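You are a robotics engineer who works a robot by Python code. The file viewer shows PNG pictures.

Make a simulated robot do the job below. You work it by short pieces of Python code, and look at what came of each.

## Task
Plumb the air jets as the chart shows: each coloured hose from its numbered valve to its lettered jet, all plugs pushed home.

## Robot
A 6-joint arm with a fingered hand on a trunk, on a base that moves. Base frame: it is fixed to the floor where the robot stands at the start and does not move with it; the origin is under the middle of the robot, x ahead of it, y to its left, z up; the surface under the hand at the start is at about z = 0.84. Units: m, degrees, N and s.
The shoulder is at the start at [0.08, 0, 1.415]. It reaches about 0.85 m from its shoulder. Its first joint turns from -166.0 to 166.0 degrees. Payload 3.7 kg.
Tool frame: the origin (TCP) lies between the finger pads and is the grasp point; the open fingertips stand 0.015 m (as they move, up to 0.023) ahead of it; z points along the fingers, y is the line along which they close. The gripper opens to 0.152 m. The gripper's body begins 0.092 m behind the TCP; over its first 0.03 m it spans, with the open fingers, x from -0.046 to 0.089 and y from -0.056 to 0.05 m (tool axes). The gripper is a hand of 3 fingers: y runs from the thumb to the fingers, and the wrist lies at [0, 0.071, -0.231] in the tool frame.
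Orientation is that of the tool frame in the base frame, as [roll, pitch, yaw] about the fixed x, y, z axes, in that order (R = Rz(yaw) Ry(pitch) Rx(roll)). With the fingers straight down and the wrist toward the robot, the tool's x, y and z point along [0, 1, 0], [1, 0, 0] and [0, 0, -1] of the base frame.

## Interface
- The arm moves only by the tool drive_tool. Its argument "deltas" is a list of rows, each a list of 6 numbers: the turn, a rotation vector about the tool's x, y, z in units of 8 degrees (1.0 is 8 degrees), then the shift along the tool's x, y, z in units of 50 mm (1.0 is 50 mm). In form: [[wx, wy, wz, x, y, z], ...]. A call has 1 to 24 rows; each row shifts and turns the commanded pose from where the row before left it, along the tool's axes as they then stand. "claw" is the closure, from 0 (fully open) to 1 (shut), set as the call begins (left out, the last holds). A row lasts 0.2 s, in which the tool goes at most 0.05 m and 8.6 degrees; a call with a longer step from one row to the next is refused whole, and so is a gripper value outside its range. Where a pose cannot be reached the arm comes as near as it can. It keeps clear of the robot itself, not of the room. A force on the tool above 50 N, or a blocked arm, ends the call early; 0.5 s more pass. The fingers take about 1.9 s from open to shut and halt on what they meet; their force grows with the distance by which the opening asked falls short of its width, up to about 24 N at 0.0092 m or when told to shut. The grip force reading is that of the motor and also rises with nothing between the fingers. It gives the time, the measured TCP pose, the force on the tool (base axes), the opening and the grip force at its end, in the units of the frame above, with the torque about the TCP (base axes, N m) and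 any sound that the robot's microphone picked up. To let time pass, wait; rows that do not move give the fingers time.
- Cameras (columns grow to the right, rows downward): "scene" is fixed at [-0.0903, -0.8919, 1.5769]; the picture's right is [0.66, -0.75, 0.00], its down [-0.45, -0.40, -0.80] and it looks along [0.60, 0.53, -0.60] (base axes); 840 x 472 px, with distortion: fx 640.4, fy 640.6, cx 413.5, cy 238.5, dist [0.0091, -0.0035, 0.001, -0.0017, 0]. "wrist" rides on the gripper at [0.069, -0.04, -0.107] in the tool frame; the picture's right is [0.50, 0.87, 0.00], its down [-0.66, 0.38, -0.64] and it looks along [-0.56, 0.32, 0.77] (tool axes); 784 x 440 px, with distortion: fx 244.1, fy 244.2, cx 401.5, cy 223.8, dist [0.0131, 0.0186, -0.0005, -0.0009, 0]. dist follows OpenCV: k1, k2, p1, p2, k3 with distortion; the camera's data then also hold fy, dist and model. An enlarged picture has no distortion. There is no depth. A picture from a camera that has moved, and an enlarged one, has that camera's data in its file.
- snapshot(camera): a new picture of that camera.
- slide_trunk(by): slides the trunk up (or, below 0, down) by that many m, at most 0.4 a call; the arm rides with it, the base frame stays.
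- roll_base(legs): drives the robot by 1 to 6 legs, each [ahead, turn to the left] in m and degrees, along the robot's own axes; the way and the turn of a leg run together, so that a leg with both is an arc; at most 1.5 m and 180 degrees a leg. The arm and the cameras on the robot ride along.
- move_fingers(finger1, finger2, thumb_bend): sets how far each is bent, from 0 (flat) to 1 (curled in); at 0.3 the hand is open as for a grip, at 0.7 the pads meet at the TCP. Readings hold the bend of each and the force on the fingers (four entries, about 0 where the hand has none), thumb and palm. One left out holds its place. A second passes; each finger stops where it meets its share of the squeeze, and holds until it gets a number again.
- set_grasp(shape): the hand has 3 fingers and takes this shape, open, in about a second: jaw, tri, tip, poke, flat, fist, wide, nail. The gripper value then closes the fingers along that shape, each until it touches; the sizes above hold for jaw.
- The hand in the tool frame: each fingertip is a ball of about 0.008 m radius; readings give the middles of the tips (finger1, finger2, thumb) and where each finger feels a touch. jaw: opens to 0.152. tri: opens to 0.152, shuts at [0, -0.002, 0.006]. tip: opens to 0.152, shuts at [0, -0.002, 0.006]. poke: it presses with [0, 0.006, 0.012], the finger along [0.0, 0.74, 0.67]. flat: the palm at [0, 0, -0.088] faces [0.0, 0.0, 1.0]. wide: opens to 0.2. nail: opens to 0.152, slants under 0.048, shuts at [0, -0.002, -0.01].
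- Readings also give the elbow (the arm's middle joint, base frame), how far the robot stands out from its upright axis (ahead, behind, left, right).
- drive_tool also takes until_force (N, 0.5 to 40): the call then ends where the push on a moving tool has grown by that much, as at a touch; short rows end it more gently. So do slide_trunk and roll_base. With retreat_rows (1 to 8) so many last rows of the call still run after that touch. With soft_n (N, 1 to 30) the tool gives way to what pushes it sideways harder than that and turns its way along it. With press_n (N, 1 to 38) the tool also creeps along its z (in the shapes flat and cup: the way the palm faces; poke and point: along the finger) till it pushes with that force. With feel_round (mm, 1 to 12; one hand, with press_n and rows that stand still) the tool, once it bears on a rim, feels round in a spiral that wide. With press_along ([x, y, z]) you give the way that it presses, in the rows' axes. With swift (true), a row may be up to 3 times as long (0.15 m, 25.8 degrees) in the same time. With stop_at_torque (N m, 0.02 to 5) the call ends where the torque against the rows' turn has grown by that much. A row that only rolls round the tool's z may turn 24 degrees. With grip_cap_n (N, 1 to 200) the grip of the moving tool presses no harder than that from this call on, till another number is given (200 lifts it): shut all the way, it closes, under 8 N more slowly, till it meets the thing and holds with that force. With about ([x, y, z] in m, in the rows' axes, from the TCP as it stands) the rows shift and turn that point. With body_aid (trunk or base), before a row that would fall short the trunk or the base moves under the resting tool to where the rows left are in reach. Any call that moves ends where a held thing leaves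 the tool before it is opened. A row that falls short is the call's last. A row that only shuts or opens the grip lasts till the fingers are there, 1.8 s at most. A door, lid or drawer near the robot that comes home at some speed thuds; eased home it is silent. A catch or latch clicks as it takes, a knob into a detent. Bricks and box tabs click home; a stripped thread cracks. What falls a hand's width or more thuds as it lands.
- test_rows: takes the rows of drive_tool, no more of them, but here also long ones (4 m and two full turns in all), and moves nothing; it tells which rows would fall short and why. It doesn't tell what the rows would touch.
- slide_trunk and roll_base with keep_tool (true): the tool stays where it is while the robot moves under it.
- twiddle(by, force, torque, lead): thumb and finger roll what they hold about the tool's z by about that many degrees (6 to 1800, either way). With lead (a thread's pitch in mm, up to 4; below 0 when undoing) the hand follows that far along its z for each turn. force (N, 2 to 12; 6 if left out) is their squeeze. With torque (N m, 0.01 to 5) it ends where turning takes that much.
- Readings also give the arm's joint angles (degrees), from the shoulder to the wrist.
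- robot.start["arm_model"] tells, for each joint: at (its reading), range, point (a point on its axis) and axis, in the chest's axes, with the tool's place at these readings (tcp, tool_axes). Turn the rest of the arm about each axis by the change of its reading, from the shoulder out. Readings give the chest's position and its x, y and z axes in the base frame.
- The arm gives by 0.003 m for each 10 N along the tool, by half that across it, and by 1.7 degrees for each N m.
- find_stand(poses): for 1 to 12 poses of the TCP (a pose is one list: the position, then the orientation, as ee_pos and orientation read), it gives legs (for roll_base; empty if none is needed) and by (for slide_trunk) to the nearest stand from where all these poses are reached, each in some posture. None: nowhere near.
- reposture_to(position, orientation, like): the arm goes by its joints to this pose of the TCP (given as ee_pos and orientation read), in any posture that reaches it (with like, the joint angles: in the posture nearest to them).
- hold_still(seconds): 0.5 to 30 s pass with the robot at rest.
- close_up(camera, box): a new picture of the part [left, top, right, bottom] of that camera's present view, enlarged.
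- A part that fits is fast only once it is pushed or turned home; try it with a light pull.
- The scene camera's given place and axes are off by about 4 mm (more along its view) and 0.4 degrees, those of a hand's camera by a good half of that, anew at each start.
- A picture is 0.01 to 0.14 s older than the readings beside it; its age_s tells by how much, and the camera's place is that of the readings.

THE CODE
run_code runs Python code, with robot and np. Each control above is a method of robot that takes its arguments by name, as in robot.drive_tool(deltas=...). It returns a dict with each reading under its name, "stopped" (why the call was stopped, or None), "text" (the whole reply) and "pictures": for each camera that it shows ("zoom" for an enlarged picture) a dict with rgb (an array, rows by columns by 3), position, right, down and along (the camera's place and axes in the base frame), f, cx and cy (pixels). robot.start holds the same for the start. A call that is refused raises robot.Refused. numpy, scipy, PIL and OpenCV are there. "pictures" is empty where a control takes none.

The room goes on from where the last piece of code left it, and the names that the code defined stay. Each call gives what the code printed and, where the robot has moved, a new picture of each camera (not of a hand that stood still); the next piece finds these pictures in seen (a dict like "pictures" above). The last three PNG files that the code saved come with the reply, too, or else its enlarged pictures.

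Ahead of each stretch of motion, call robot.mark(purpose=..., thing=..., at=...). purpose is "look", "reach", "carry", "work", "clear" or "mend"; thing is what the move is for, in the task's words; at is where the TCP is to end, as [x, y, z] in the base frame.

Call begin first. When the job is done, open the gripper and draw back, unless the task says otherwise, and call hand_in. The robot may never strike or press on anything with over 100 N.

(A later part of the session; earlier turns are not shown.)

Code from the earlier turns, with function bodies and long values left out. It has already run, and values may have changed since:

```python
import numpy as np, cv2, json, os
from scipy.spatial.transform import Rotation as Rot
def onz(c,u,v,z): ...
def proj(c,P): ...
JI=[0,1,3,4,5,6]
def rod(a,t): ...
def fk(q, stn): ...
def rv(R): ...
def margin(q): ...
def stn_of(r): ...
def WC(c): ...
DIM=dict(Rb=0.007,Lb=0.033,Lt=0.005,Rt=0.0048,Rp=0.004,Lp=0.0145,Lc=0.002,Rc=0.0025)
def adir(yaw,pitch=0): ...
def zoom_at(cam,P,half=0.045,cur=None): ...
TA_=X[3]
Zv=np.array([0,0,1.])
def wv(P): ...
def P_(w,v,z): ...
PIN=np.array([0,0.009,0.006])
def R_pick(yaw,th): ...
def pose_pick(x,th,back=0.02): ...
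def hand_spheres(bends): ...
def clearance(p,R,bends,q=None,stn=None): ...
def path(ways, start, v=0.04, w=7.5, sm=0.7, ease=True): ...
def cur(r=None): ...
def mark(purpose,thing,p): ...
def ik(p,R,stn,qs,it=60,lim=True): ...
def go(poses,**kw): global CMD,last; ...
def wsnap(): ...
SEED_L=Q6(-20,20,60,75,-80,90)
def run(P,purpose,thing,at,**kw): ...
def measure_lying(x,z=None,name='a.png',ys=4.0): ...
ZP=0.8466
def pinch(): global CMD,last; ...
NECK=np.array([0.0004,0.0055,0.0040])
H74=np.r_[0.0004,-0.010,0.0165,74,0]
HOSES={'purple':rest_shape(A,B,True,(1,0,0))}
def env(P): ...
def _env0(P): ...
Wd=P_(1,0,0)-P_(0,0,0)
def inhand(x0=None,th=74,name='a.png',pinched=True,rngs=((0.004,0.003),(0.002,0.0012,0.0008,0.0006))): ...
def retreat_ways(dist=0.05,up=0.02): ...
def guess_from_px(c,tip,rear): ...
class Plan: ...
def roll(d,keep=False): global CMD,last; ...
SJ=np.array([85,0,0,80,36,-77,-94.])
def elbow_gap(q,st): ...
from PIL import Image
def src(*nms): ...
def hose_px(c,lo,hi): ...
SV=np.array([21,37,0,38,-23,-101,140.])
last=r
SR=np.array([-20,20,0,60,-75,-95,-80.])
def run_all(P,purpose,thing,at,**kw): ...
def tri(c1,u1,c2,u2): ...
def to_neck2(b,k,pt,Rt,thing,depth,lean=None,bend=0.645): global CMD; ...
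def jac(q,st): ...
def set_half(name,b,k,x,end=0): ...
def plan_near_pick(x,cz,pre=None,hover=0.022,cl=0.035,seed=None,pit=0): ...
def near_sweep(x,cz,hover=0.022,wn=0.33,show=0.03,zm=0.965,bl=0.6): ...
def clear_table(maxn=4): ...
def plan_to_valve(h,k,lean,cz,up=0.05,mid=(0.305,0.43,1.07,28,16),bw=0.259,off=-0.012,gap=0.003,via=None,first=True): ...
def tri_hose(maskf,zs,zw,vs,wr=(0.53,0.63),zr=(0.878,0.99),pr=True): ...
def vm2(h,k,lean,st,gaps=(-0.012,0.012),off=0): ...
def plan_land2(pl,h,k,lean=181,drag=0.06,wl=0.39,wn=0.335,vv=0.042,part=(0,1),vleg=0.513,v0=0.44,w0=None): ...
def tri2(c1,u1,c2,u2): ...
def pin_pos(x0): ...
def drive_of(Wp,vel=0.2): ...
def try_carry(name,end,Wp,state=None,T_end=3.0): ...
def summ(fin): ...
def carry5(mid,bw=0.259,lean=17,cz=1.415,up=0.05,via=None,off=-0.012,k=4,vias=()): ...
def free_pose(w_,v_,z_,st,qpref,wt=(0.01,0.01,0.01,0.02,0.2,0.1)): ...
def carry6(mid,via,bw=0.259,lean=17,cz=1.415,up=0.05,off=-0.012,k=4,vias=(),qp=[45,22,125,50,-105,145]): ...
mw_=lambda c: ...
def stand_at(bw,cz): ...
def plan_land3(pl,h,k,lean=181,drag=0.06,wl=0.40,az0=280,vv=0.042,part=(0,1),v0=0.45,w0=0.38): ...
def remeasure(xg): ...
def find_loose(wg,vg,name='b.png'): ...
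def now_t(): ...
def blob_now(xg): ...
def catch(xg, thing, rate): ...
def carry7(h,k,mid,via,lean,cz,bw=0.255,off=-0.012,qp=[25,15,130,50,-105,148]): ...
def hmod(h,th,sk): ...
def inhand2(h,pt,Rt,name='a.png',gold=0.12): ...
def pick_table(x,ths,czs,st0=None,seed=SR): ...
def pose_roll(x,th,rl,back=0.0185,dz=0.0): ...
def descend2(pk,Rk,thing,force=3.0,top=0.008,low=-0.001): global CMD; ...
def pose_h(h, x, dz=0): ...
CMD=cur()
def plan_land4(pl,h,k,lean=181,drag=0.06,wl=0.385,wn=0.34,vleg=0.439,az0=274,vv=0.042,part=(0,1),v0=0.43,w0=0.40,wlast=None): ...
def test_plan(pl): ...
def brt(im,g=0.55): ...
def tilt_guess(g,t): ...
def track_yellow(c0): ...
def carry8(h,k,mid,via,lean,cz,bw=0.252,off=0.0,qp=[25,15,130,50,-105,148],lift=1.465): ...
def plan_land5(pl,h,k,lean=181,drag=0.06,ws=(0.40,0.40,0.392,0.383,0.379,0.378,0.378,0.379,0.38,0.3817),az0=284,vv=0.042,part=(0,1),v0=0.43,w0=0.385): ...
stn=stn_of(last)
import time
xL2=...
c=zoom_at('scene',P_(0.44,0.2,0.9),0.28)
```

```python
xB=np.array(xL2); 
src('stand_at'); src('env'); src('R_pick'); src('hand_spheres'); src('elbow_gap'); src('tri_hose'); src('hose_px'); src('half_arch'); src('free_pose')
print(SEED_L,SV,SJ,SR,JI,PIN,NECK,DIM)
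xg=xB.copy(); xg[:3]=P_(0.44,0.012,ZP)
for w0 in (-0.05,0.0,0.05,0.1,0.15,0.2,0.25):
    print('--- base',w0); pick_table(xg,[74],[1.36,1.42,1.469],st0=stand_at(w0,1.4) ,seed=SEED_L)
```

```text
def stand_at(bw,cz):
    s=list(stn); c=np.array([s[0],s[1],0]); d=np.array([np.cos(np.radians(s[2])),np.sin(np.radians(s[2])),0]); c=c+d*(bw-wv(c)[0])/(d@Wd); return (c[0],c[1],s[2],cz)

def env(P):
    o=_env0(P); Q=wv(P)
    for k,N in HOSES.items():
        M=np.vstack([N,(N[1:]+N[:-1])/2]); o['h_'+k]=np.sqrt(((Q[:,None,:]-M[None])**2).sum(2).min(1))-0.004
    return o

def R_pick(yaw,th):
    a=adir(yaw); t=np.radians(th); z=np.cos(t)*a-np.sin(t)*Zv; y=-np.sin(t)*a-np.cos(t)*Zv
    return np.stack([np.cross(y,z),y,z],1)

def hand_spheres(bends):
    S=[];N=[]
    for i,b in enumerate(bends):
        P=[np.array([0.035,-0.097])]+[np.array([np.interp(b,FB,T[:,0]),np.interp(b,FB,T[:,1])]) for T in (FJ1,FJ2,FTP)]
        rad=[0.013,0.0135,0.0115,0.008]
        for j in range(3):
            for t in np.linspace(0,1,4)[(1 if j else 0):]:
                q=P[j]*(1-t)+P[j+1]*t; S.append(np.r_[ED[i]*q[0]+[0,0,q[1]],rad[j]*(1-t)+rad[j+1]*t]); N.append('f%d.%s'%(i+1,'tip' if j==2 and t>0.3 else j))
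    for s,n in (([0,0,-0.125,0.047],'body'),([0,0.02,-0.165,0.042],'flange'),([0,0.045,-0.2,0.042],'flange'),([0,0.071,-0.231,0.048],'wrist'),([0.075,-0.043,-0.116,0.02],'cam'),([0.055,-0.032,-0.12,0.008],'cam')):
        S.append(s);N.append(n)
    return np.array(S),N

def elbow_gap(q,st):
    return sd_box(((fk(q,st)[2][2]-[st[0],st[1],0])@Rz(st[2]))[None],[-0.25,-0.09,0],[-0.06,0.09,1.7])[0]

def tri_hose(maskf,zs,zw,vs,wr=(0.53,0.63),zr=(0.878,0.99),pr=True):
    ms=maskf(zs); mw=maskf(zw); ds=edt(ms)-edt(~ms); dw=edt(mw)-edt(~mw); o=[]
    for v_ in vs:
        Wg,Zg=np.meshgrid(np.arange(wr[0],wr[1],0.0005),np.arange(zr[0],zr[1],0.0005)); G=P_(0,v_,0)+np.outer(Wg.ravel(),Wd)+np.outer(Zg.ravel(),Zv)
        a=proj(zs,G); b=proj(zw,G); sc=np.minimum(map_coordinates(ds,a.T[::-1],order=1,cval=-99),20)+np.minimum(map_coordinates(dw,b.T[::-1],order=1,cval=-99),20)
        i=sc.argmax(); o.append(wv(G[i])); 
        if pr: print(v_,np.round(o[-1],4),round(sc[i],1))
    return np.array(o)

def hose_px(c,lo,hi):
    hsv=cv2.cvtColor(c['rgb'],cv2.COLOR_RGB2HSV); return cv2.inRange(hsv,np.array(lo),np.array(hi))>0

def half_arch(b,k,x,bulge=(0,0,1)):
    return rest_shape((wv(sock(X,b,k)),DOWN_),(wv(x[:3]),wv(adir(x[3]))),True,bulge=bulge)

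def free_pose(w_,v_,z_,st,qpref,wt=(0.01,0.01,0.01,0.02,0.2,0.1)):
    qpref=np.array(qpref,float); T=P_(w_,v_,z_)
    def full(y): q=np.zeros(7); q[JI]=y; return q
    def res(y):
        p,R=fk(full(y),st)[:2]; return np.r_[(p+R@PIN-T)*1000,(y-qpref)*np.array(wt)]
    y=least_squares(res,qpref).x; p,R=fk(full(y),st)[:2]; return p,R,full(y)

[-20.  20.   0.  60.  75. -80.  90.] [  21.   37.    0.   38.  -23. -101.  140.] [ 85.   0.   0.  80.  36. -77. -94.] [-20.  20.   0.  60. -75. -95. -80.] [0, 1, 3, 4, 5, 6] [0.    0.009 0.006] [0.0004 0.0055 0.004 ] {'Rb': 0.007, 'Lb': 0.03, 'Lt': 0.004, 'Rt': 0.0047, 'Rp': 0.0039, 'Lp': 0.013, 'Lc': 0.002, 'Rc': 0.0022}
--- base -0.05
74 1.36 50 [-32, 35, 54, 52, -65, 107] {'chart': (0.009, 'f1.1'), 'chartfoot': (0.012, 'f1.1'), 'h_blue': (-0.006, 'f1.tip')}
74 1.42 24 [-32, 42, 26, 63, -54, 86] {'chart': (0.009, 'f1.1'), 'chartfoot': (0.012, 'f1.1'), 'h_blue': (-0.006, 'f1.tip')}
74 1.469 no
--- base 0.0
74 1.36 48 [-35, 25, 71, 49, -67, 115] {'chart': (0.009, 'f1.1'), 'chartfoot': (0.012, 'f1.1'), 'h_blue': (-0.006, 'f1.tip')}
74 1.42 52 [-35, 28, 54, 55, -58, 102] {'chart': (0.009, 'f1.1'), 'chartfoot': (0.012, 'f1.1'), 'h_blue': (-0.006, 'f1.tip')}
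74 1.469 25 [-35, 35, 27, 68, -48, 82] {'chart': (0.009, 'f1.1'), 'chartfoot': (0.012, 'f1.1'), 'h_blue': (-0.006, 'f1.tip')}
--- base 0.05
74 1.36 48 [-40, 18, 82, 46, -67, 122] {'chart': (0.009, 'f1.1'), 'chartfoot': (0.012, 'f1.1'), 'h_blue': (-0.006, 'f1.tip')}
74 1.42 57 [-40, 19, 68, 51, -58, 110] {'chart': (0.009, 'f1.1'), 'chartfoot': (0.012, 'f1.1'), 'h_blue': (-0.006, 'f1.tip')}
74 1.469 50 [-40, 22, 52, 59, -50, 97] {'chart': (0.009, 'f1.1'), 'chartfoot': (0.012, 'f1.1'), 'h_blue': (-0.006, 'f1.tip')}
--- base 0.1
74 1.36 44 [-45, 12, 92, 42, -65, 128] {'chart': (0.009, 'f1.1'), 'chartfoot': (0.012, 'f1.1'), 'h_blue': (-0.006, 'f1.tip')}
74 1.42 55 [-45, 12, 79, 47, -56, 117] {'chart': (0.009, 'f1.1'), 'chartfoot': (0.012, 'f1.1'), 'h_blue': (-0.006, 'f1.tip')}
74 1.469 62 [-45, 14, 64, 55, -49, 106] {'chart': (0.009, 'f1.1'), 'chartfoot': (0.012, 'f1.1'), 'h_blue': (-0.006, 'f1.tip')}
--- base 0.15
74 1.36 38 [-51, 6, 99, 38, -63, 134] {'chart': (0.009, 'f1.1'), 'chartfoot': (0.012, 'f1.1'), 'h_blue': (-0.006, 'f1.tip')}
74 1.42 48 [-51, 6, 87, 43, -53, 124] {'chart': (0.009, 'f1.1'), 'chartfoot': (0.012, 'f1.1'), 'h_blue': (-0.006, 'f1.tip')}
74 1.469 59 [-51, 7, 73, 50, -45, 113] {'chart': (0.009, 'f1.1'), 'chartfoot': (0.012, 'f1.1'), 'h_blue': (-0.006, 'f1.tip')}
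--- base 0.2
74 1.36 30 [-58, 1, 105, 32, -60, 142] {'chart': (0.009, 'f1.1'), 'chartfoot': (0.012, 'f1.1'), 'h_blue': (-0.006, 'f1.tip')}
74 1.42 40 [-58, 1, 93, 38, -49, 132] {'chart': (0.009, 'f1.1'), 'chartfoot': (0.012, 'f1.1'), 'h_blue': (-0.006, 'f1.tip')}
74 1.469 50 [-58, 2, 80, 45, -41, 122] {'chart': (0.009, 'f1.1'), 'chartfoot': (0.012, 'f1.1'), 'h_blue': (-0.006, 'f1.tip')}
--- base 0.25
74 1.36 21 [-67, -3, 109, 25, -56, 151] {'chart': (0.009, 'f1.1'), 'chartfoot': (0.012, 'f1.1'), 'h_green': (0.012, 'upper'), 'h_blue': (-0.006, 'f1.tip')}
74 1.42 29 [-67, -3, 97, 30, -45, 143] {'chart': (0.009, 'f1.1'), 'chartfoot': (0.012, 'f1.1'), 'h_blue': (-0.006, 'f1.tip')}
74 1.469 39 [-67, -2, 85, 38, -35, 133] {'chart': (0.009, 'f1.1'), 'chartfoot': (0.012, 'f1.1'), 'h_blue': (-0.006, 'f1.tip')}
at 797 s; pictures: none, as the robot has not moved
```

```python
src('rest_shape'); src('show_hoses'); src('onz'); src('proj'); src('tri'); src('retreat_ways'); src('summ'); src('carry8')
import inspect
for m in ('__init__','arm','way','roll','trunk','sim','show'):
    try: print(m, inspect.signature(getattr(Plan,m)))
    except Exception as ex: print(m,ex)
print(np.round(HOSES['blue'],3))
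zs=zoom_at('scene',P_(0.44,0.2,0.9),0.2)
ms=hose_px(zs,(100,120,30),(120,255,255))
im=zs['rgb'].copy()
for P in HOSES['blue']:
    u,v=proj(zs,P_(*P))[0]; cv2.circle(im,(int(u),int(v)),3,(255,0,255),1)
Image.fromarray(im).save('a.png')
```

```text
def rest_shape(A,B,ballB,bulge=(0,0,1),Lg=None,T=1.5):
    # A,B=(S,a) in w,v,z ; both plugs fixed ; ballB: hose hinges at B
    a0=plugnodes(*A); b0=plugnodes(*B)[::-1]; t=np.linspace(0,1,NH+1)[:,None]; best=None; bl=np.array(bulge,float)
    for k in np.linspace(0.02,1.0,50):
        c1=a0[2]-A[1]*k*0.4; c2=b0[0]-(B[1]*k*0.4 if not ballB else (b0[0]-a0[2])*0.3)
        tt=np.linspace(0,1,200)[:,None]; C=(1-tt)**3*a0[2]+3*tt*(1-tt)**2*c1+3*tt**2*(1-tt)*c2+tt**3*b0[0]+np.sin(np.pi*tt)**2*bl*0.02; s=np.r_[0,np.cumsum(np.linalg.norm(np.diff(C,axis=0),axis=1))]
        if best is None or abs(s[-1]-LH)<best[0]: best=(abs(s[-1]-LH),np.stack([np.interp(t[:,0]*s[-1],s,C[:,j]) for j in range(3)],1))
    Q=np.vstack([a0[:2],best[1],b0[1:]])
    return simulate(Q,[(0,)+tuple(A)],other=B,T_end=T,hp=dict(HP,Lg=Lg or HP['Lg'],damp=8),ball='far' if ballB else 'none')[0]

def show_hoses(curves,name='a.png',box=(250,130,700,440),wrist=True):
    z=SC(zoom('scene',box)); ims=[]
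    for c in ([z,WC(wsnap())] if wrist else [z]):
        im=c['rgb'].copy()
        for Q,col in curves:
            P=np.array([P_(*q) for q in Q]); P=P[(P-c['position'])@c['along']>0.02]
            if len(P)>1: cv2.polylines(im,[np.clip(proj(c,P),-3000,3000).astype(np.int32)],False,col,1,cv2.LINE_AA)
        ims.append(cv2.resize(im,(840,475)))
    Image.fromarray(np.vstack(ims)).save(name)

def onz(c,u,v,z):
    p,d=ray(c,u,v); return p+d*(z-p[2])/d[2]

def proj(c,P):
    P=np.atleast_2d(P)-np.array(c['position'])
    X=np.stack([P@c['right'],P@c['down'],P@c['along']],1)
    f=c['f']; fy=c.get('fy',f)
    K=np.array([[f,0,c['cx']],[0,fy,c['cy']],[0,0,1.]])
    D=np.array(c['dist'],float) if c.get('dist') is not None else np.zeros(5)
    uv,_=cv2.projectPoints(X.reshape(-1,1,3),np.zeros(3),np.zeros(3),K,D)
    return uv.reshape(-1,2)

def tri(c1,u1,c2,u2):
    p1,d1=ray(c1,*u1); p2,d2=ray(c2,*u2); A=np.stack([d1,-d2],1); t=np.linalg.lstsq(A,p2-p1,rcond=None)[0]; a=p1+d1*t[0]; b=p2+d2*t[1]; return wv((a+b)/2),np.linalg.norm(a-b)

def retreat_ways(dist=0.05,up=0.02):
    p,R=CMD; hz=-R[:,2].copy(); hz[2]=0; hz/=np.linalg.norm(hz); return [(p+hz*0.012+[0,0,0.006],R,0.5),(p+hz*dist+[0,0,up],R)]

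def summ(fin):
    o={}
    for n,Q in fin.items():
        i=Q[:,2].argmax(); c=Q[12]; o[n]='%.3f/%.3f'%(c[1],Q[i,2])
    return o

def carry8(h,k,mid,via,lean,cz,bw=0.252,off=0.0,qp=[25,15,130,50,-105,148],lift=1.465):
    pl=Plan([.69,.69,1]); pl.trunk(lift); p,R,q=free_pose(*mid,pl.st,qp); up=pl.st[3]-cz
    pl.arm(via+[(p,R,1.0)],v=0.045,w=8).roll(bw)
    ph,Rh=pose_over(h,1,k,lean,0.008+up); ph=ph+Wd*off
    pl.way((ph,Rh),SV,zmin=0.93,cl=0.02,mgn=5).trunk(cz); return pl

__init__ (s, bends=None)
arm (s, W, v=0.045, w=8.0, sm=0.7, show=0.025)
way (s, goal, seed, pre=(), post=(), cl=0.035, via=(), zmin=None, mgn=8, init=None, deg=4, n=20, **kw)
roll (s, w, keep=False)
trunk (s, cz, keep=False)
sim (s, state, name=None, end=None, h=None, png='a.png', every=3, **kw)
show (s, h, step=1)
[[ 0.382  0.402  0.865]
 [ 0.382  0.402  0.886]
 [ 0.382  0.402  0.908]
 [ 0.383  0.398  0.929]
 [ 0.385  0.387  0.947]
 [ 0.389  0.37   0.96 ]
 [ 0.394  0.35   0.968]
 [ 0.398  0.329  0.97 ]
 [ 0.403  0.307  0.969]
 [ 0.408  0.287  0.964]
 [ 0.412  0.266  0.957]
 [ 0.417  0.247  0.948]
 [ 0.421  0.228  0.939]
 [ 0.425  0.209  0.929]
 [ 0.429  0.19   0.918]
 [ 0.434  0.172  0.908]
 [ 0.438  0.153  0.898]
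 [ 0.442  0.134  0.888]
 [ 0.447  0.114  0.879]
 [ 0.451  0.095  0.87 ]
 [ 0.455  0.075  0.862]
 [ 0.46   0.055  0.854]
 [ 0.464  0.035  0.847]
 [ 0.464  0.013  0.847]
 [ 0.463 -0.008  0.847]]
at 797 s; pictures: a.png
```

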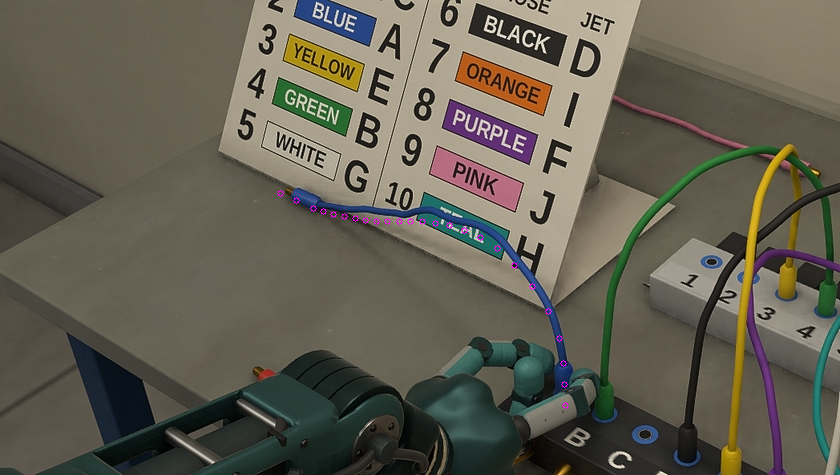

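```python
set_half('blue',0,0,xB); Q=HOSES['blue']
def hose_at(Q,v_):
    S=Q[5:][::-1]; return np.array([np.interp(v_,S[:,1],S[:,j]) for j in range(3)])
hk=hose_at(Q,0.12); print(hk)
Rh=R_pick(TA_+np.radians(84),74)
st1=stand_at(0.08,1.469)
for dz in (0.0,-0.004,-0.008):
    ph=P_(*hk)+[0,0,dz]-Rh@PIN; q,e_=ik(ph,Rh,st1,SEED_L,lim=False); cl=clearance(ph,Rh,[.64,.64,1],q,st1)
    print(dz,round(margin(q)),np.round(q[JI]),{k:(round(float(v[0]),3),v[1]) for k,v in cl.items() if v[0]<0.04})
pl=Plan([.64,.64,1]); w0=wv(np.array([pl.st[0],pl.st[1],0]))[0]; print(w0,pl.st)
dr=0.08-w0
pgoal=P_(hk[0]-0.022-dr,hk[1],0.935)-Rh@PIN
qa=pl.q; qb,e_=ik(pgoal,Rh,pl.st,SEED_L,lim=False); print(np.round(qa),np.round(qb),e_)
for t in np.linspace(0,1,9):
    p_,R_=fk(qa+(qb-qa)*t,pl.st)[:2]; print(round(t,2),np.round(wv(p_+R_@PIN),3),np.round(wv(R_[:,2]),2))
```

```text
[0.4511 0.12   0.8802]
0.0 55 [-31.   5.  84.  51. -60. 111.] {'table': (0.033, 'f1.tip'), 'chart': (0.017, 'f1.1'), 'chartfoot': (0.032, 'f1.tip'), 'h_blue': (0.005, 'f2.tip')}
-0.004 56 [-31.   5.  83.  51. -59. 111.] {'table': (0.029, 'f1.tip'), 'chart': (0.015, 'f1.1'), 'chartfoot': (0.029, 'f1.tip'), 'h_blue': (0.005, 'f1.tip')}
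-0.008 57 [-31.   5.  82.  51. -58. 110.] {'table': (0.025, 'f1.tip'), 'chart': (0.013, 'f1.1'), 'chartfoot': (0.025, 'f1.tip'), 'h_blue': (0.005, 'f3.tip')}
-0.1196158189255189 (-0.0774, -0.415, 5.203765874690935, 1.4704)
[ -0. -12.   0.  85.   1. -40.  -2.] [-33.   1.   0. 100.  45. -67. 123.] 9.187243317252031e-08
0.0 [0.377 0.403 0.898] [ 0.96 -0.01 -0.28]
0.12 [0.39  0.393 0.908] [ 0.95  0.08 -0.3 ]
0.25 [0.394 0.376 0.91 ] [ 0.91  0.15 -0.38]
0.38 [0.391 0.349 0.907] [ 0.85  0.17 -0.5 ]
0.5 [0.379 0.313 0.903] [ 0.75  0.15 -0.64]
0.62 [0.357 0.269 0.9  ] [ 0.62  0.07 -0.78]
0.75 [0.324 0.219 0.903] [ 0.46 -0.04 -0.89]
0.88 [0.281 0.168 0.914] [ 0.26 -0.16 -0.95]
1.0 [0.229 0.12  0.935] [ 0.03 -0.27 -0.96]
at 797 s; pictures: none, as the robot has not moved
```

```python
pl=Plan([.64,.64,1]); qa=pl.q
def wpq(w_,v_,z_,t):
    R_=fk(qa+(qb-qa)*t,pl.st)[1]; return (P_(w_,v_,z_)-R_@PIN,R_)
W=[retreat_ways(0.04,0.02)[0],wpq(0.337,0.392,0.922,0.08),wpq(0.30,0.335,0.938,0.3),wpq(0.275,0.265,0.943,0.54),wpq(0.25,0.19,0.94,0.78),(pgoal,Rh)]
pl.arm(W,v=0.048,w=8.2,show=0.03).roll(0.08)
print(pl.ok,'elbow %.3f'%min(elbow_gap(f_[3],f_[4]) for f_ in pl.fr))
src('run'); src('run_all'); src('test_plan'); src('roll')
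test_plan(pl)
```

```text
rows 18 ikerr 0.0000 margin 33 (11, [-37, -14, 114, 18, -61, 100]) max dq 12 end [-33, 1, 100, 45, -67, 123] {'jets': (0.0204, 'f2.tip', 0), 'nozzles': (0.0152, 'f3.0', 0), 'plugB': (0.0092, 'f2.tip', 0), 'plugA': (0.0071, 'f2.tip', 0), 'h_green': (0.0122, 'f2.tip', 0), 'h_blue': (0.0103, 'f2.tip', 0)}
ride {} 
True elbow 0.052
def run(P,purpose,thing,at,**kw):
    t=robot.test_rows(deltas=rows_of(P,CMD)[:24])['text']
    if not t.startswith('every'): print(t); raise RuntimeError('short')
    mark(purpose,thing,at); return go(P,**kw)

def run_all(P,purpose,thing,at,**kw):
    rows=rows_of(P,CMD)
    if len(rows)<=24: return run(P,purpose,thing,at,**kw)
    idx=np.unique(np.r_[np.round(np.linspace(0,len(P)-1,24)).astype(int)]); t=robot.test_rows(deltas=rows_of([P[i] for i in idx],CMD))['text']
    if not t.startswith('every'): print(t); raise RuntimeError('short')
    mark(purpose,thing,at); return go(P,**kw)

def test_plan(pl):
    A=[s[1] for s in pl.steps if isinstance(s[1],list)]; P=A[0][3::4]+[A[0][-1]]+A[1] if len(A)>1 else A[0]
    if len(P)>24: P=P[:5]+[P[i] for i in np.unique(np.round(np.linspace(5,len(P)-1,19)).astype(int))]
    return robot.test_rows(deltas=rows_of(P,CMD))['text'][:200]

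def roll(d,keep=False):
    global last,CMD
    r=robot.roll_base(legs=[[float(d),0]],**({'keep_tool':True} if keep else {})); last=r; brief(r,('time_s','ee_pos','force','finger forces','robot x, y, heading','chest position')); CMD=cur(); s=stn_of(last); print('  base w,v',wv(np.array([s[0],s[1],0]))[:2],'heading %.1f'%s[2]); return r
at 797 s; pictures: scene, wrist
```

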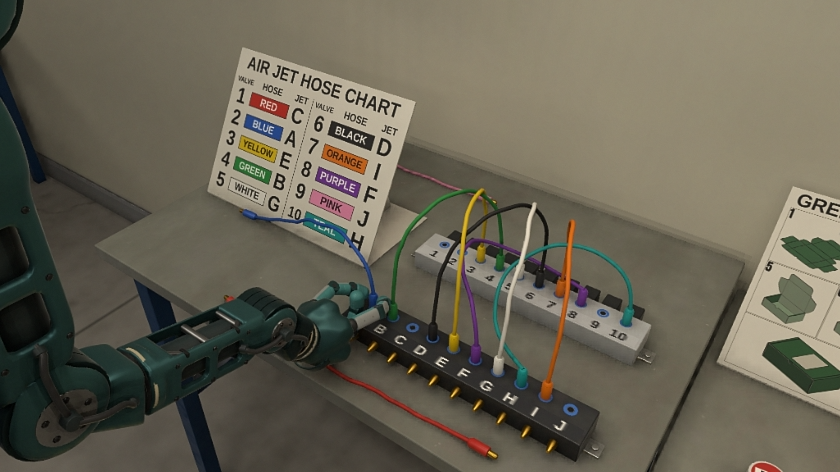

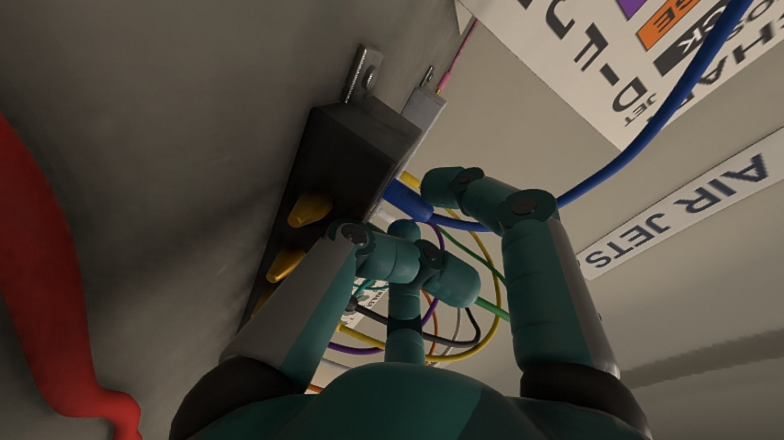

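```python
goal_=P_(hk[0]-0.022,hk[1],0.935)-Rh@PIN
run(pl.steps[0][1],'reach','blue hose near its loose plug',goal_)
r=roll(dr*0.99); stn=stn_of(last)
p,R=cur(); print(wv(p+R@PIN))
```

```text
err mm [-0.  -2.4  1.4] deg [0.  0.3 0.1]
stopped: None | time_s 801.4 | ee_pos [0.2406, -0.0912, 0.9446] | force [0.5, 0.2, -0.4] | wrist_torque [-0.03, -0.01, 0.01] | bend [0.64, 0.64, 1.0] | finger forces [0.0, 0.0, 0.0, 0.0, 0.0, 0.1] | joint angles [-32.8, 0.6, 0.0, 101.0, 45.2, -67.3, 123.4] | chest position [-0.0771, -0.4148, 1.4704]
   extra: {"joints allow a turn about the tool's z of": [30.0, -80.0]}
stopped: None | time_s 803.5 | ee_pos [0.4351, -0.0753, 0.9441] | force [0.0, -0.1, 0.1] | finger forces [0.0, 0.1, 0.0, 0.0, 0.0, 0.0] | robot x, y, heading [0.1194, -0.4005, 4.8] | chest position [0.1157, -0.3989, 1.4697]
  base w,v [0.0741 0.4087] heading 5.0
[0.4243 0.1265 0.9359]
at 804 s; pictures: scene, wrist
```

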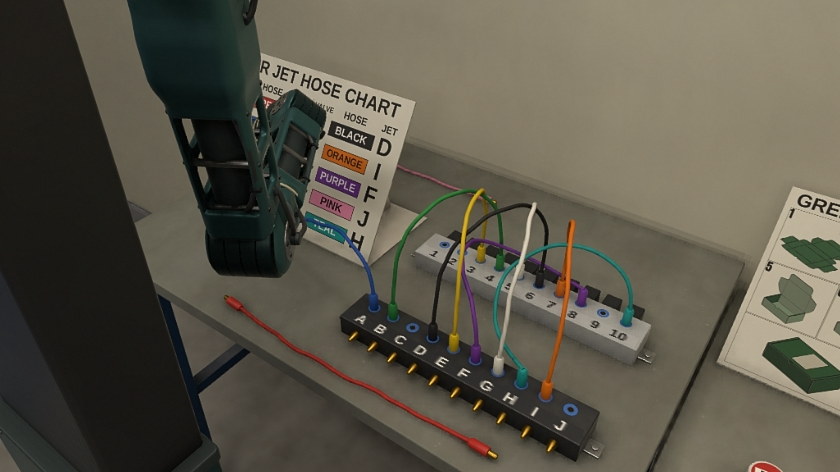

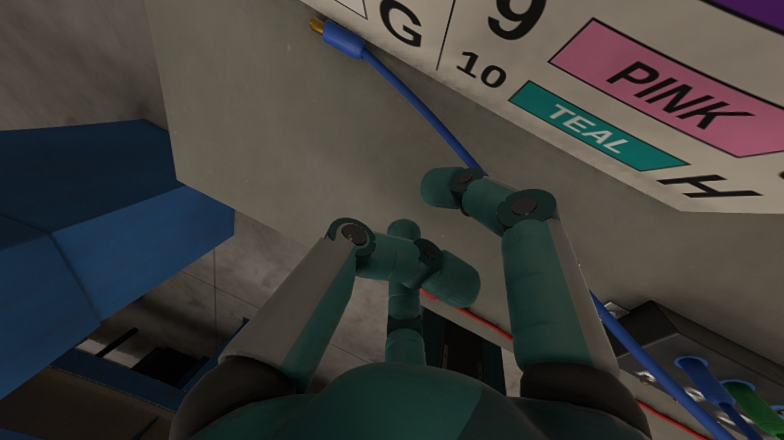

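```python
zw=WC(wsnap())
mf=lambda c: hose_px(c,(103,130,25),(120,255,255))
T_=tri_hose(mf,zs,zw,[0.045,0.06,0.075,0.09,0.105,0.12,0.135],wr=(0.42,0.49),zr=(0.84,0.92))
for v_ in (0.045,0.06,0.075,0.09,0.105,0.12,0.135): print(np.round(hose_at(Q,v_),4))
im=zw['rgb'].copy()
for P in list(Q[10:]):
    u,v=proj(zw,P_(*P))[0]; cv2.circle(im,(int(u),int(v)),3,(255,0,255),1)
for P in T_:
    u,v=proj(zw,P_(*P))[0]; cv2.circle(im,(int(u),int(v)),2,(0,255,0),1)
# chart foot edge
for w_,col in ((0.475,(255,255,0)),(0.487,(255,0,0))):
    cv2.polylines(im,[proj(zw,np.array([P_(w_,v_,0.8394) for v_ in np.linspace(-0.05,0.3,15)])).astype(np.int32)],False,col,1,cv2.LINE_AA)
Image.fromarray(cv2.resize(im,None,fx=1.5,fy=1.5)).save('a.png')
```

```text
0.045 [0.4695 0.045  0.8515] 6.5
0.06 [0.467 0.06  0.858] 6.9
0.075 [0.465  0.075  0.8635] 7.0
0.09 [0.4625 0.09   0.87  ] 6.9
0.105 [0.4595 0.105  0.878 ] 7.0
0.12 [0.4565 0.12   0.886 ] 7.0
0.135 [0.453 0.135 0.893] 7.0
[0.4695 0.045  0.8502]
[0.4658 0.06   0.8557]
[0.4622 0.075  0.8613]
[0.4585 0.09   0.8673]
[0.4548 0.105  0.8735]
[0.4511 0.12   0.8802]
[0.4474 0.135  0.8871]
at 804 s; pictures: a.png
```

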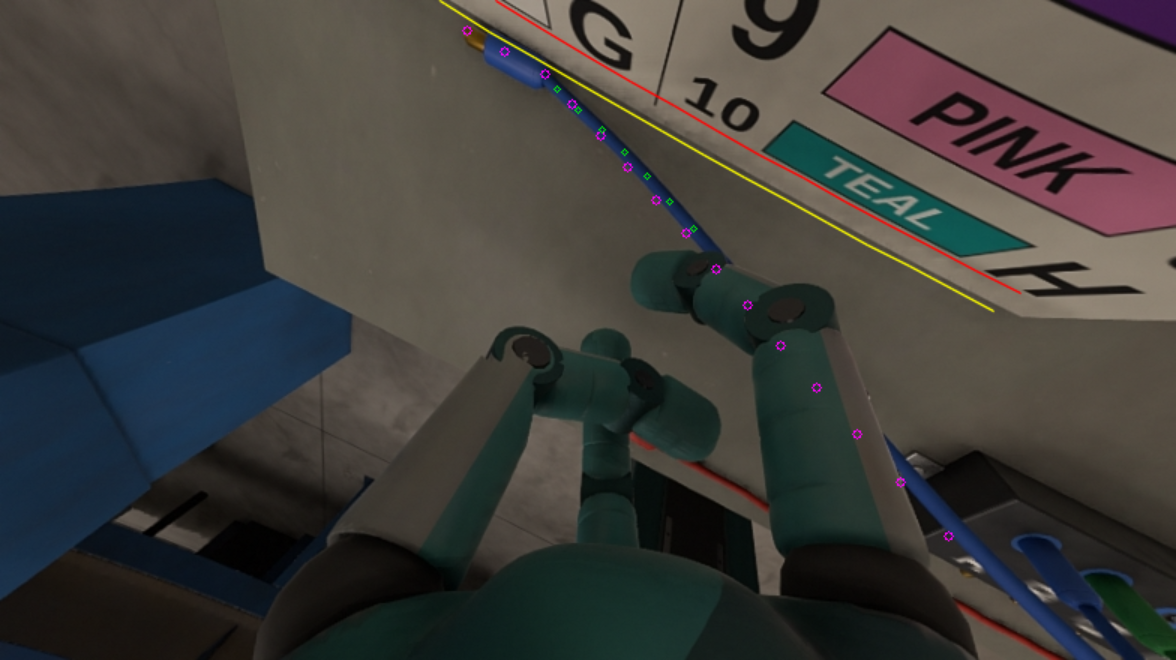

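```python
pairs=[((424,192),(793,121)),((416,224),(763,150)),((500,259),(961,256)),((510,228),(1034,245)),((438,146),(890,27)),((429,180),(822,92)),((514,214),(1110,235))]
for a,b in pairs:
    P,e_=tri(zs,a,zw,(b[0]/1.5,b[1]/1.5)); print(np.round(P,4),round(e_*1000,1),'model dist mm',np.round(env(P_(*P)[None])['chart']*1000,1))
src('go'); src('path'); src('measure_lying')
```

```text
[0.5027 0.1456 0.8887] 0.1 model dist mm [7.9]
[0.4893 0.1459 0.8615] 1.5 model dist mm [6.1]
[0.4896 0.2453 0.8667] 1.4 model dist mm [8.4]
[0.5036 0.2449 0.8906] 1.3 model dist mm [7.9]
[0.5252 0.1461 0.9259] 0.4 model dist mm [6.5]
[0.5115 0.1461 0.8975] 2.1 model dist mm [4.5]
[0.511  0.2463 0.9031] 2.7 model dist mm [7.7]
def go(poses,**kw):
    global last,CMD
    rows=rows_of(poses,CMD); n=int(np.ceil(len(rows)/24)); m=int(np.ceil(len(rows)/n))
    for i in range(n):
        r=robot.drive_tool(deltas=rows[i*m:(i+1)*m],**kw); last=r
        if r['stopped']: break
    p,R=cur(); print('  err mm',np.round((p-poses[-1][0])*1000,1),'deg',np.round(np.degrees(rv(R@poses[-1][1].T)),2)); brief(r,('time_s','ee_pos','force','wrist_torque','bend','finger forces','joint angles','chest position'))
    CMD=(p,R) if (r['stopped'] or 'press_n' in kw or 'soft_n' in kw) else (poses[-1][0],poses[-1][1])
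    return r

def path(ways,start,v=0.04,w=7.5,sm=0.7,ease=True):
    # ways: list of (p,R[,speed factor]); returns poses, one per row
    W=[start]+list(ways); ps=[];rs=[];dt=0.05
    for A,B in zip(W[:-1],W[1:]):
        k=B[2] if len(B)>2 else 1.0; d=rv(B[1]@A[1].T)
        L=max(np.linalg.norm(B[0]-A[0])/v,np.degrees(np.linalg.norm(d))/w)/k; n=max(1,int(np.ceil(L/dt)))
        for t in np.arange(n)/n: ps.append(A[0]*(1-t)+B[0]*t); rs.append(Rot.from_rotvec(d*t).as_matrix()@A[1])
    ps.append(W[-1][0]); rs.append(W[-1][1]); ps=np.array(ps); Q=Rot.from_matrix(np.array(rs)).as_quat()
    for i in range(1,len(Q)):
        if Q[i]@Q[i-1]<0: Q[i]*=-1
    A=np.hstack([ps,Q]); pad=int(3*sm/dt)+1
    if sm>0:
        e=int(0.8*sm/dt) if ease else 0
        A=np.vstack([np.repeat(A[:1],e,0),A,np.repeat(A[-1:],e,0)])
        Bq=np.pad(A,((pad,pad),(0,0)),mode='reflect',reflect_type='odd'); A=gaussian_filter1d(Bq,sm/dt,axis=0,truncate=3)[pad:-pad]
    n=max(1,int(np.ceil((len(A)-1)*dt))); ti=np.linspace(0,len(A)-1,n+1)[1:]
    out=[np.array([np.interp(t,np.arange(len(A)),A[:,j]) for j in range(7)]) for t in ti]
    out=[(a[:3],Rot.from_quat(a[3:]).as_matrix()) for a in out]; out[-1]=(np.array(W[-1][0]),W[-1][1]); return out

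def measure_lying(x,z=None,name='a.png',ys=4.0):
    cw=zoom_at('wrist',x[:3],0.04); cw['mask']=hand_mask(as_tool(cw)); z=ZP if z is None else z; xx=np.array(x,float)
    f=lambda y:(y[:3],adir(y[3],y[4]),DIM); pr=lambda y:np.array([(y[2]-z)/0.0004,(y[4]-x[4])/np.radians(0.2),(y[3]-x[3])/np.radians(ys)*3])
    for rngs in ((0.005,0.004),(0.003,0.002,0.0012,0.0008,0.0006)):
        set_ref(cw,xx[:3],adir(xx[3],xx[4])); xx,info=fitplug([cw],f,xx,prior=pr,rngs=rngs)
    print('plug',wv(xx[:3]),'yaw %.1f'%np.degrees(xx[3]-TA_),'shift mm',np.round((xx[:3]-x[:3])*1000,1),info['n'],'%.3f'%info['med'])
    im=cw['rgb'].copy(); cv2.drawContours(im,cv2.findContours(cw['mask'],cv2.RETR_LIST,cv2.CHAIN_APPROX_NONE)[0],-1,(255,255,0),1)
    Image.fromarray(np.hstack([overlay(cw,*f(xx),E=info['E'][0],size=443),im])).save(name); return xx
at 804 s; pictures: none, as the robot has not moved
```

```python
_env1=_env0
def _env0(P,_f=_env1):
    o=_f(P); Qw=wv(P); o['chart']=o['chart']-0.008*(Qw[:,0]<0.487+(Qw[:,2]-0.84)*0.573); return o
# measured hose as the model
Qm=Q.copy()
for i in range(3,22):
    f=np.interp(Qm[i,1],[0.035,0.12,0.25,0.40],[0,1,1,0]); Qm[i]+=f*np.array([0.0054,0,0.0058])
HOSES['blue']=Qm
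def hookpose(w_,v_,z_,az=84,rl=0):
    y=TA_+np.radians(az); R=R_pick(y,74); a=adir(y); s=np.sign(np.cross(a,Zv)@(-Wd)); R=rod(a,np.radians(rl)*s)@R; return (P_(w_,v_,z_)-R@PIN,R)
for args in ((0.453,0.13,0.884,82,0),(0.453,0.13,0.883,82,6),(0.453,0.13,0.882,82,10)):
    ph,Rk=hookpose(*args); q,e_=ik(ph,Rk,stn,SEED_L,lim=False); cl=clearance(ph,Rk,[.64,.64,1],q,stn)
    S,N=hand_spheres([.64,.64,1]); i1=[i for i,n in enumerate(N) if n=='f1.tip'][-1]; i2=[i for i,n in enumerate(N) if n=='f2.tip'][-1]
    print(args,round(margin(q)),{k:(round(float(v[0]),3),v[1]) for k,v in cl.items() if v[0]<0.04},np.round(wv(ph+Rk@S[i1,:3]),4),np.round(wv(ph+Rk@S[i2,:3]),4))
print(last['fingertips'])
```

```text
(0.453, 0.13, 0.884, 82, 0) 55 {'table': (0.037, 'f1.tip'), 'chart': (0.01, 'f1.1'), 'chartfoot': (0.035, 'f1.tip'), 'h_blue': (0.005, 'f3.tip')} [0.4696 0.133  0.8836] [0.4362 0.1283 0.8836]
(0.453, 0.13, 0.883, 82, 6) 59 {'table': (0.034, 'f2.tip'), 'chart': (0.012, 'f1.1'), 'chartfoot': (0.036, 'f1.tip'), 'h_blue': (0.003, 'f3.tip')} [0.4696 0.133  0.8844] [0.4363 0.1283 0.8808]
(0.453, 0.13, 0.882, 82, 10) 57 {'table': (0.032, 'f2.tip'), 'chart': (0.014, 'f1.1'), 'chartfoot': (0.036, 'f1.tip'), 'h_blue': (0.003, 'f3.tip')} [0.4694 0.133  0.8845] [0.4365 0.1284 0.8787]
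[[0.0174, 0.01, 0.0066], [-0.0164, 0.0097, 0.0066], [-0.0001, 0.0297, -0.0403]]
at 804 s; pictures: none, as the robot has not moved
```

```python
W=[hookpose(0.449,0.13,0.918,82,2),hookpose(0.453,0.13,0.901,82,3)+(0.8,),hookpose(0.453,0.13,0.8845,82,3)+(0.6,),hookpose(0.44,0.122,0.879,83,2)+(0.45,),hookpose(0.41,0.098,0.868,86,0)+(0.45,),hookpose(0.395,0.076,0.859,88,0)+(0.4,)]
P=path(W,CMD,v=0.016,w=7,sm=0.5); print(len(P))
for p_,R_ in P[::2]:
    cl=clearance(p_,R_,[.64,.64,1]); print(np.round(wv(p_+R_@PIN),4),{k:(round(float(v[0]),3),v[1]) for k,v in cl.items() if v[0]<0.02})
r=run_all(P,'mend','blue hose, to draw its plug off the chart foot',P[-1][0],until_force=5)
```

```text
19
[0.4318 0.1276 0.9304] {}
[0.4501 0.1299 0.9115] {'h_blue': (0.012, 'f1.tip')}
[0.4529 0.1299 0.8912] {'chart': (0.015, 'f1.1'), 'h_blue': (0.004, 'f1.tip')}
[0.4461 0.1257 0.8816] {'chart': (0.016, 'f1.1'), 'h_blue': (-0.002, 'f1.tip')}
[0.4355 0.1184 0.8773] {'h_blue': (-0.008, 'f1.tip')}
[0.4252 0.1101 0.8736] {'h_blue': (-0.011, 'f1.1')}
[0.4149 0.1019 0.8698] {'h_blue': (-0.008, 'f1.1')}
[0.4066 0.093  0.866 ] {'table': (0.018, 'f2.tip'), 'h_blue': (-0.001, 'f1.1')}
[0.4001 0.0835 0.8621] {'table': (0.015, 'f1.tip'), 'h_blue': (0.005, 'f1.1')}
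[0.395 0.076 0.859] {'table': (0.012, 'f1.tip'), 'h_blue': (0.009, 'f1.0')}
  err mm [-1.1  1.5  0.7] deg [ 0.01 -0.2  -0.2 ]
stopped: None | time_s 809.9 | ee_pos [0.3991, -0.0265, 0.8679] | force [0.0, 0.0, 0.1] | wrist_torque [0.03, 0.04, -0.01] | bend [0.64, 0.64, 1.0] | finger forces [0.0, 0.0, 0.1, 0.0, 0.1, 0.0] | joint angles [-42.7, 3.9, 0.0, 80.2, 50.2, -50.8, 112.7] | chest position [0.1155, -0.398, 1.4702]
   extra: {"joints allow a turn about the tool's z of": [30.0, -310.0]}
at 810 s; pictures: scene, wrist
```

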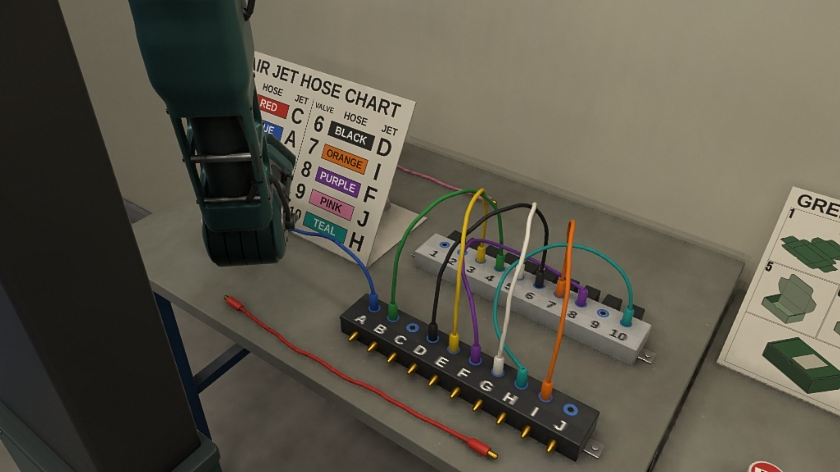

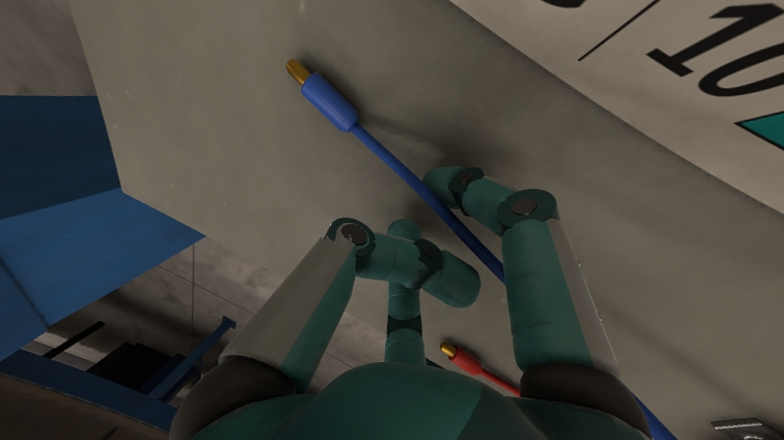

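```python
cw=WC(wsnap())
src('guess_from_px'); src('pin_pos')
a_=onz(cw,292,66,ZP); b_=onz(cw,353,124,ZP); d_=a_-b_; yaw=np.arctan2(d_[1],d_[0]); print(wv(a_),wv(b_),np.degrees(yaw-TA_))
u_=d_/np.linalg.norm(d_); print(wv(u_), wv(adir(TA_+np.radians(75))), wv(adir(TA_+np.radians(90))))
```

```text
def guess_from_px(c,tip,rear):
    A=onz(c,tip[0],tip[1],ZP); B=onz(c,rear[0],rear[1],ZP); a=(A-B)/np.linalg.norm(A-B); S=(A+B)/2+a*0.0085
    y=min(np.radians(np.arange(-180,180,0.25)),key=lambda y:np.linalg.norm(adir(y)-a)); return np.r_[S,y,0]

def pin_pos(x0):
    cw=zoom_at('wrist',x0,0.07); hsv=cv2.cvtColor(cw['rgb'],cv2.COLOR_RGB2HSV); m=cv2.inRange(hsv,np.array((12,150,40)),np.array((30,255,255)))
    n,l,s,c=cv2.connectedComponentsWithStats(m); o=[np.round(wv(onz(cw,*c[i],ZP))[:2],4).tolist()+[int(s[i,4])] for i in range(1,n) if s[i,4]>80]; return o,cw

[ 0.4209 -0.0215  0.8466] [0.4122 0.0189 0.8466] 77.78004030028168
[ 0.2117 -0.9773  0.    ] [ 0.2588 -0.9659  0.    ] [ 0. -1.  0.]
at 810 s; pictures: none, as the robot has not moved
```

```python
xg=guess_from_px(cw,(290,63),(353,124)); print(wv(xg[:3]))
xm,d=remeasure(xg); xm2=measure_lying(xm)
pk_,Rk_=pose_pick(xm2,74,0.0185); q,e_=ik(pk_,Rk_,stn,SEED_L,lim=False); cl=clearance(pk_,Rk_,[.64,.64,1],q,stn)
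print(round(margin(q)),np.round(q[JI]),{k:(round(float(v[0]),3),v[1]) for k,v in cl.items() if v[0]<0.04}, wv(pk_+Rk_@PIN))
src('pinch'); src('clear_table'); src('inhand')
```

```text
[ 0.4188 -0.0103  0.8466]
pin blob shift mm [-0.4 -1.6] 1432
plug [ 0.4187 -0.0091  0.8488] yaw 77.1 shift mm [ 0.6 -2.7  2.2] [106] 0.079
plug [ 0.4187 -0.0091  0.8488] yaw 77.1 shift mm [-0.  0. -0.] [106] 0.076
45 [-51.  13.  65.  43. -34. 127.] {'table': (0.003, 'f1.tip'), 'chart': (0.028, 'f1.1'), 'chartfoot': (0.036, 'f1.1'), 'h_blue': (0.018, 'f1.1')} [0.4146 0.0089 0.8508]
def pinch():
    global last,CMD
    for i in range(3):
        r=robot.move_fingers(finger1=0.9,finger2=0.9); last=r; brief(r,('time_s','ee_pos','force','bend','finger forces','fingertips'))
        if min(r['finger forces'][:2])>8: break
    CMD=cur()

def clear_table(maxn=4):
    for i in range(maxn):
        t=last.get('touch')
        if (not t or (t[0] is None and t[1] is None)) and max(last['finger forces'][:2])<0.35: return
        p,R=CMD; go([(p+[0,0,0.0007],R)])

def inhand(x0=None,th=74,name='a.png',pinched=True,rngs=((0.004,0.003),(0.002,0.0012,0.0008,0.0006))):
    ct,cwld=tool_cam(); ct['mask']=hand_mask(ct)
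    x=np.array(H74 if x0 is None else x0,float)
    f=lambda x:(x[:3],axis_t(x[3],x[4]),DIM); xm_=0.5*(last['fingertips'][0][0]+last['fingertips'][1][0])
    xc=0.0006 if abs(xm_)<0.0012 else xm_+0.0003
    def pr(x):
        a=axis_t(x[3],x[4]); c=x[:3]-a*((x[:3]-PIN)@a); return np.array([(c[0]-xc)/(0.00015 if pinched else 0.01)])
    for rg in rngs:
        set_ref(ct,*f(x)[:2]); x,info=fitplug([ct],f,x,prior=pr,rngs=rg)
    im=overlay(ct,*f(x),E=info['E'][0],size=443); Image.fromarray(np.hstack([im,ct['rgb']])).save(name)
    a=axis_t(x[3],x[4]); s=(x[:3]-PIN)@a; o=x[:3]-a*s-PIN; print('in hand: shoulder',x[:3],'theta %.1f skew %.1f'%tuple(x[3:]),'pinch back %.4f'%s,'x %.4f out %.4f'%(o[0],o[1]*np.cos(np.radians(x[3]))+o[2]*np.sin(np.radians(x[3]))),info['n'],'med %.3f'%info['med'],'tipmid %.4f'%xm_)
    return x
at 810 s; pictures: a.png
```

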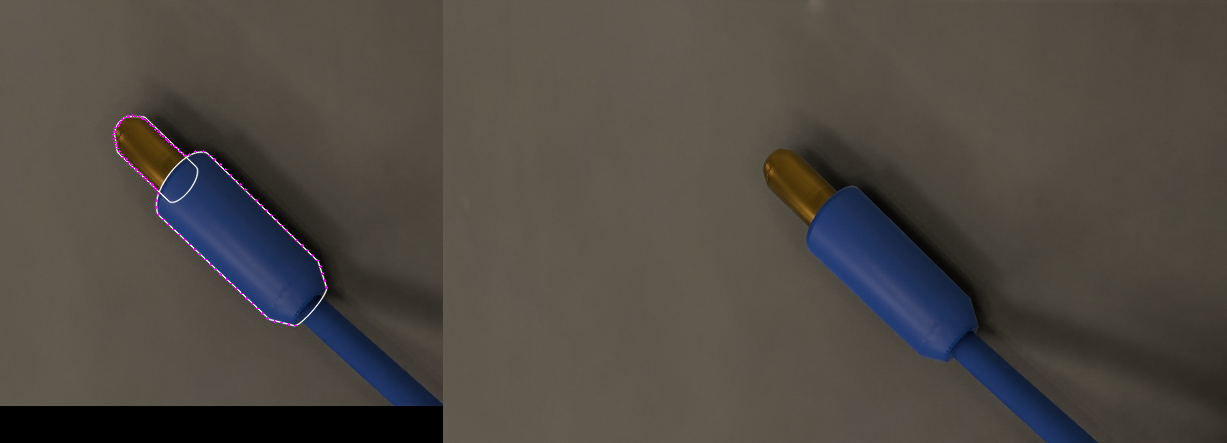

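```python
c_=wv(pk_+Rk_@PIN); p,R=CMD; pm=cur()[0]; offxy=(p-pm)*np.array([1,1,0])
def wpk(w_,v_,z_,t):
    R_=Rot.from_rotvec(rv(Rk_@R.T)*t).as_matrix()@R; return (P_(w_,v_,z_)-R_@PIN+offxy*t,R_)
W=[wpk(0.4015,0.047,0.8565,0.55),wpk(0.4105,0.028,0.855,0.95),(pk_+offxy+[0,0,0.003],Rk_)]
P=path(W,CMD,v=0.009,w=4,sm=0.4,ease=False)
P+=[(pk_+offxy+[0,0,z],Rk_) for z in (0.0015,0.0,-0.001,0.0003)]
print(len(P))
mark('reach','blue hose loose plug',pk_)
go(P,until_force=3.0,retreat_rows=1); CMD=cur()
print('  above pick height mm %.1f'%((cur()[0]-pk_)[2]*1000)); clear_table()
xm3=measure_lying(xm2,z=xm2[2],name='b.png'); p,R=cur(); print('plug rel. to pinch (tool)',np.round(R.T@(xm3[:3]-adir(xm3[3])*0.0185-p)-PIN,4))
```

```text
12
  err mm [-0.1 -0.5  0.6] deg [-0.02 -0.2  -0.29]
stopped: None | time_s 814.0 | ee_pos [0.4152, 0.0386, 0.8599] | force [-0.8, -0.4, 0.0] | wrist_torque [0.02, 0.01, 0.03] | bend [0.64, 0.64, 1.0] | finger forces [0.0, 0.1, 0.1, 0.0, 0.0, 0.1] | joint angles [-51.1, 13.1, 0.0, 66.3, 41.9, -33.7, 127.5] | chest position [0.1156, -0.3981, 1.4702]
   extra: {"joints allow a turn about the tool's z of": [10.0, -110.0]}
  above pick height mm 0.9
plug [ 0.4235 -0.012   0.8479] yaw 74.2 shift mm [ 4.5  3.4 -0.9] [100] 0.063
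plug rel. to pinch (tool) [ 0.0017 -0.0045  0.0052]
at 814 s; pictures: scene, wrist, b.png
```

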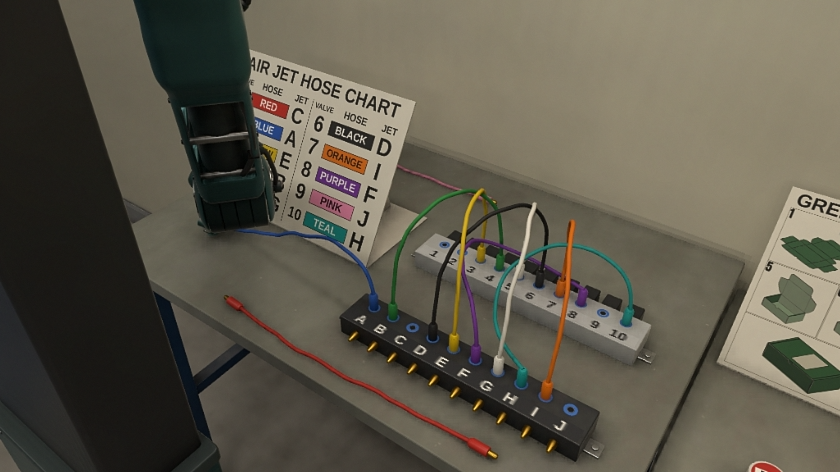

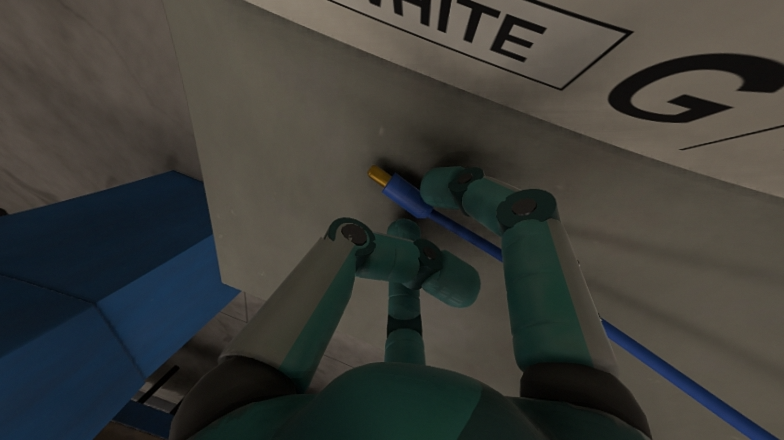

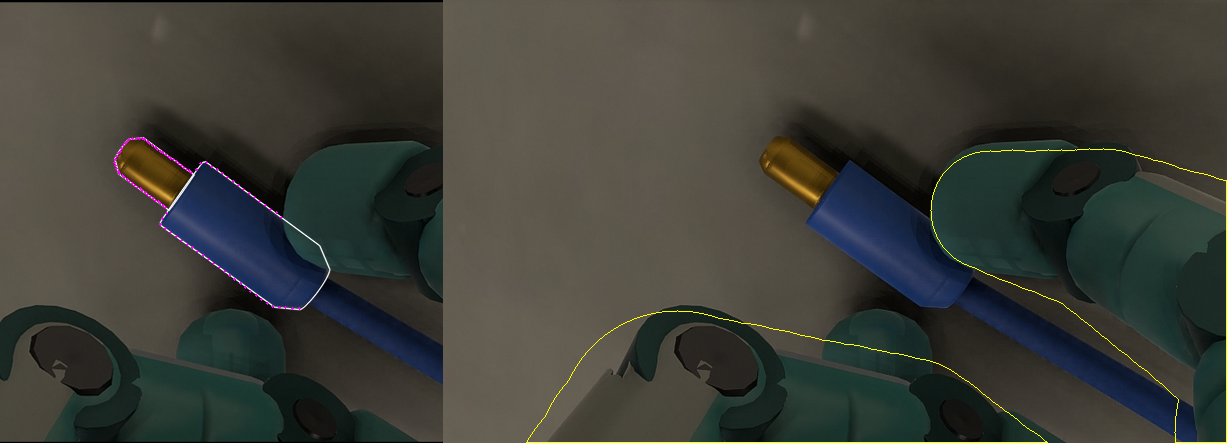

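```python
pk_,Rk_=pose_pick(xm3,74,0.0178); p,R=CMD; side=Rk_[:,0]*0.0008
pk2=pk_+side+[0,0,0.0003]; d_=pk2-p; lat=Rk_[:,0]*(d_@Rk_[:,0])
go([(p+lat+(d_-lat)*0.3,Rk_),(pk2,Rk_)],until_force=3.0); CMD=cur(); clear_table()
pinch()
h=inhand(H74)
```

```text
err mm [-1.  -0.4  0.7] deg [ 0.12  0.08 -0.18]
stopped: None | time_s 814.8 | ee_pos [0.4179, 0.0443, 0.8591] | force [-0.4, -0.8, 0.0] | wrist_torque [0.01, -0.01, -0.01] | bend [0.64, 0.64, 1.0] | finger forces [0.1, 0.1, 0.0, 0.1, 0.0, 0.0] | joint angles [-51.8, 14.1, 0.0, 64.5, 39.7, -30.9, 131.2] | chest position [0.1156, -0.3978, 1.4702]
   extra: {"joints allow a turn about the tool's z of": [10.0, -100.0]}
stopped: None | time_s 816.0 | ee_pos [0.4176, 0.0441, 0.859] | force [0.4, -0.7, -0.4] | bend [0.7, 0.69, 1.0] | finger forces [10.4, 10.3, 0.0, 0.0, 0.0, 0.0] | fingertips [[0.0098, 0.006, 0.0036], [-0.0118, 0.0058, 0.0032], [0.0, 0.0291, -0.0416]]
   extra: {'mean force': [-0.34, 0.06, 0.12], 'touch': [[0.0055, 0.0082, 0.0102], [-0.0061, 0.0073, 0.0101], None]}
in hand: shoulder [ 0.0003 -0.0074  0.0128] theta 72.1 skew -0.9 pinch back 0.0177 x 0.0006 out 0.0015 [91] med 0.096 tipmid -0.0010
at 816 s; pictures: scene, wrist, a.png
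```

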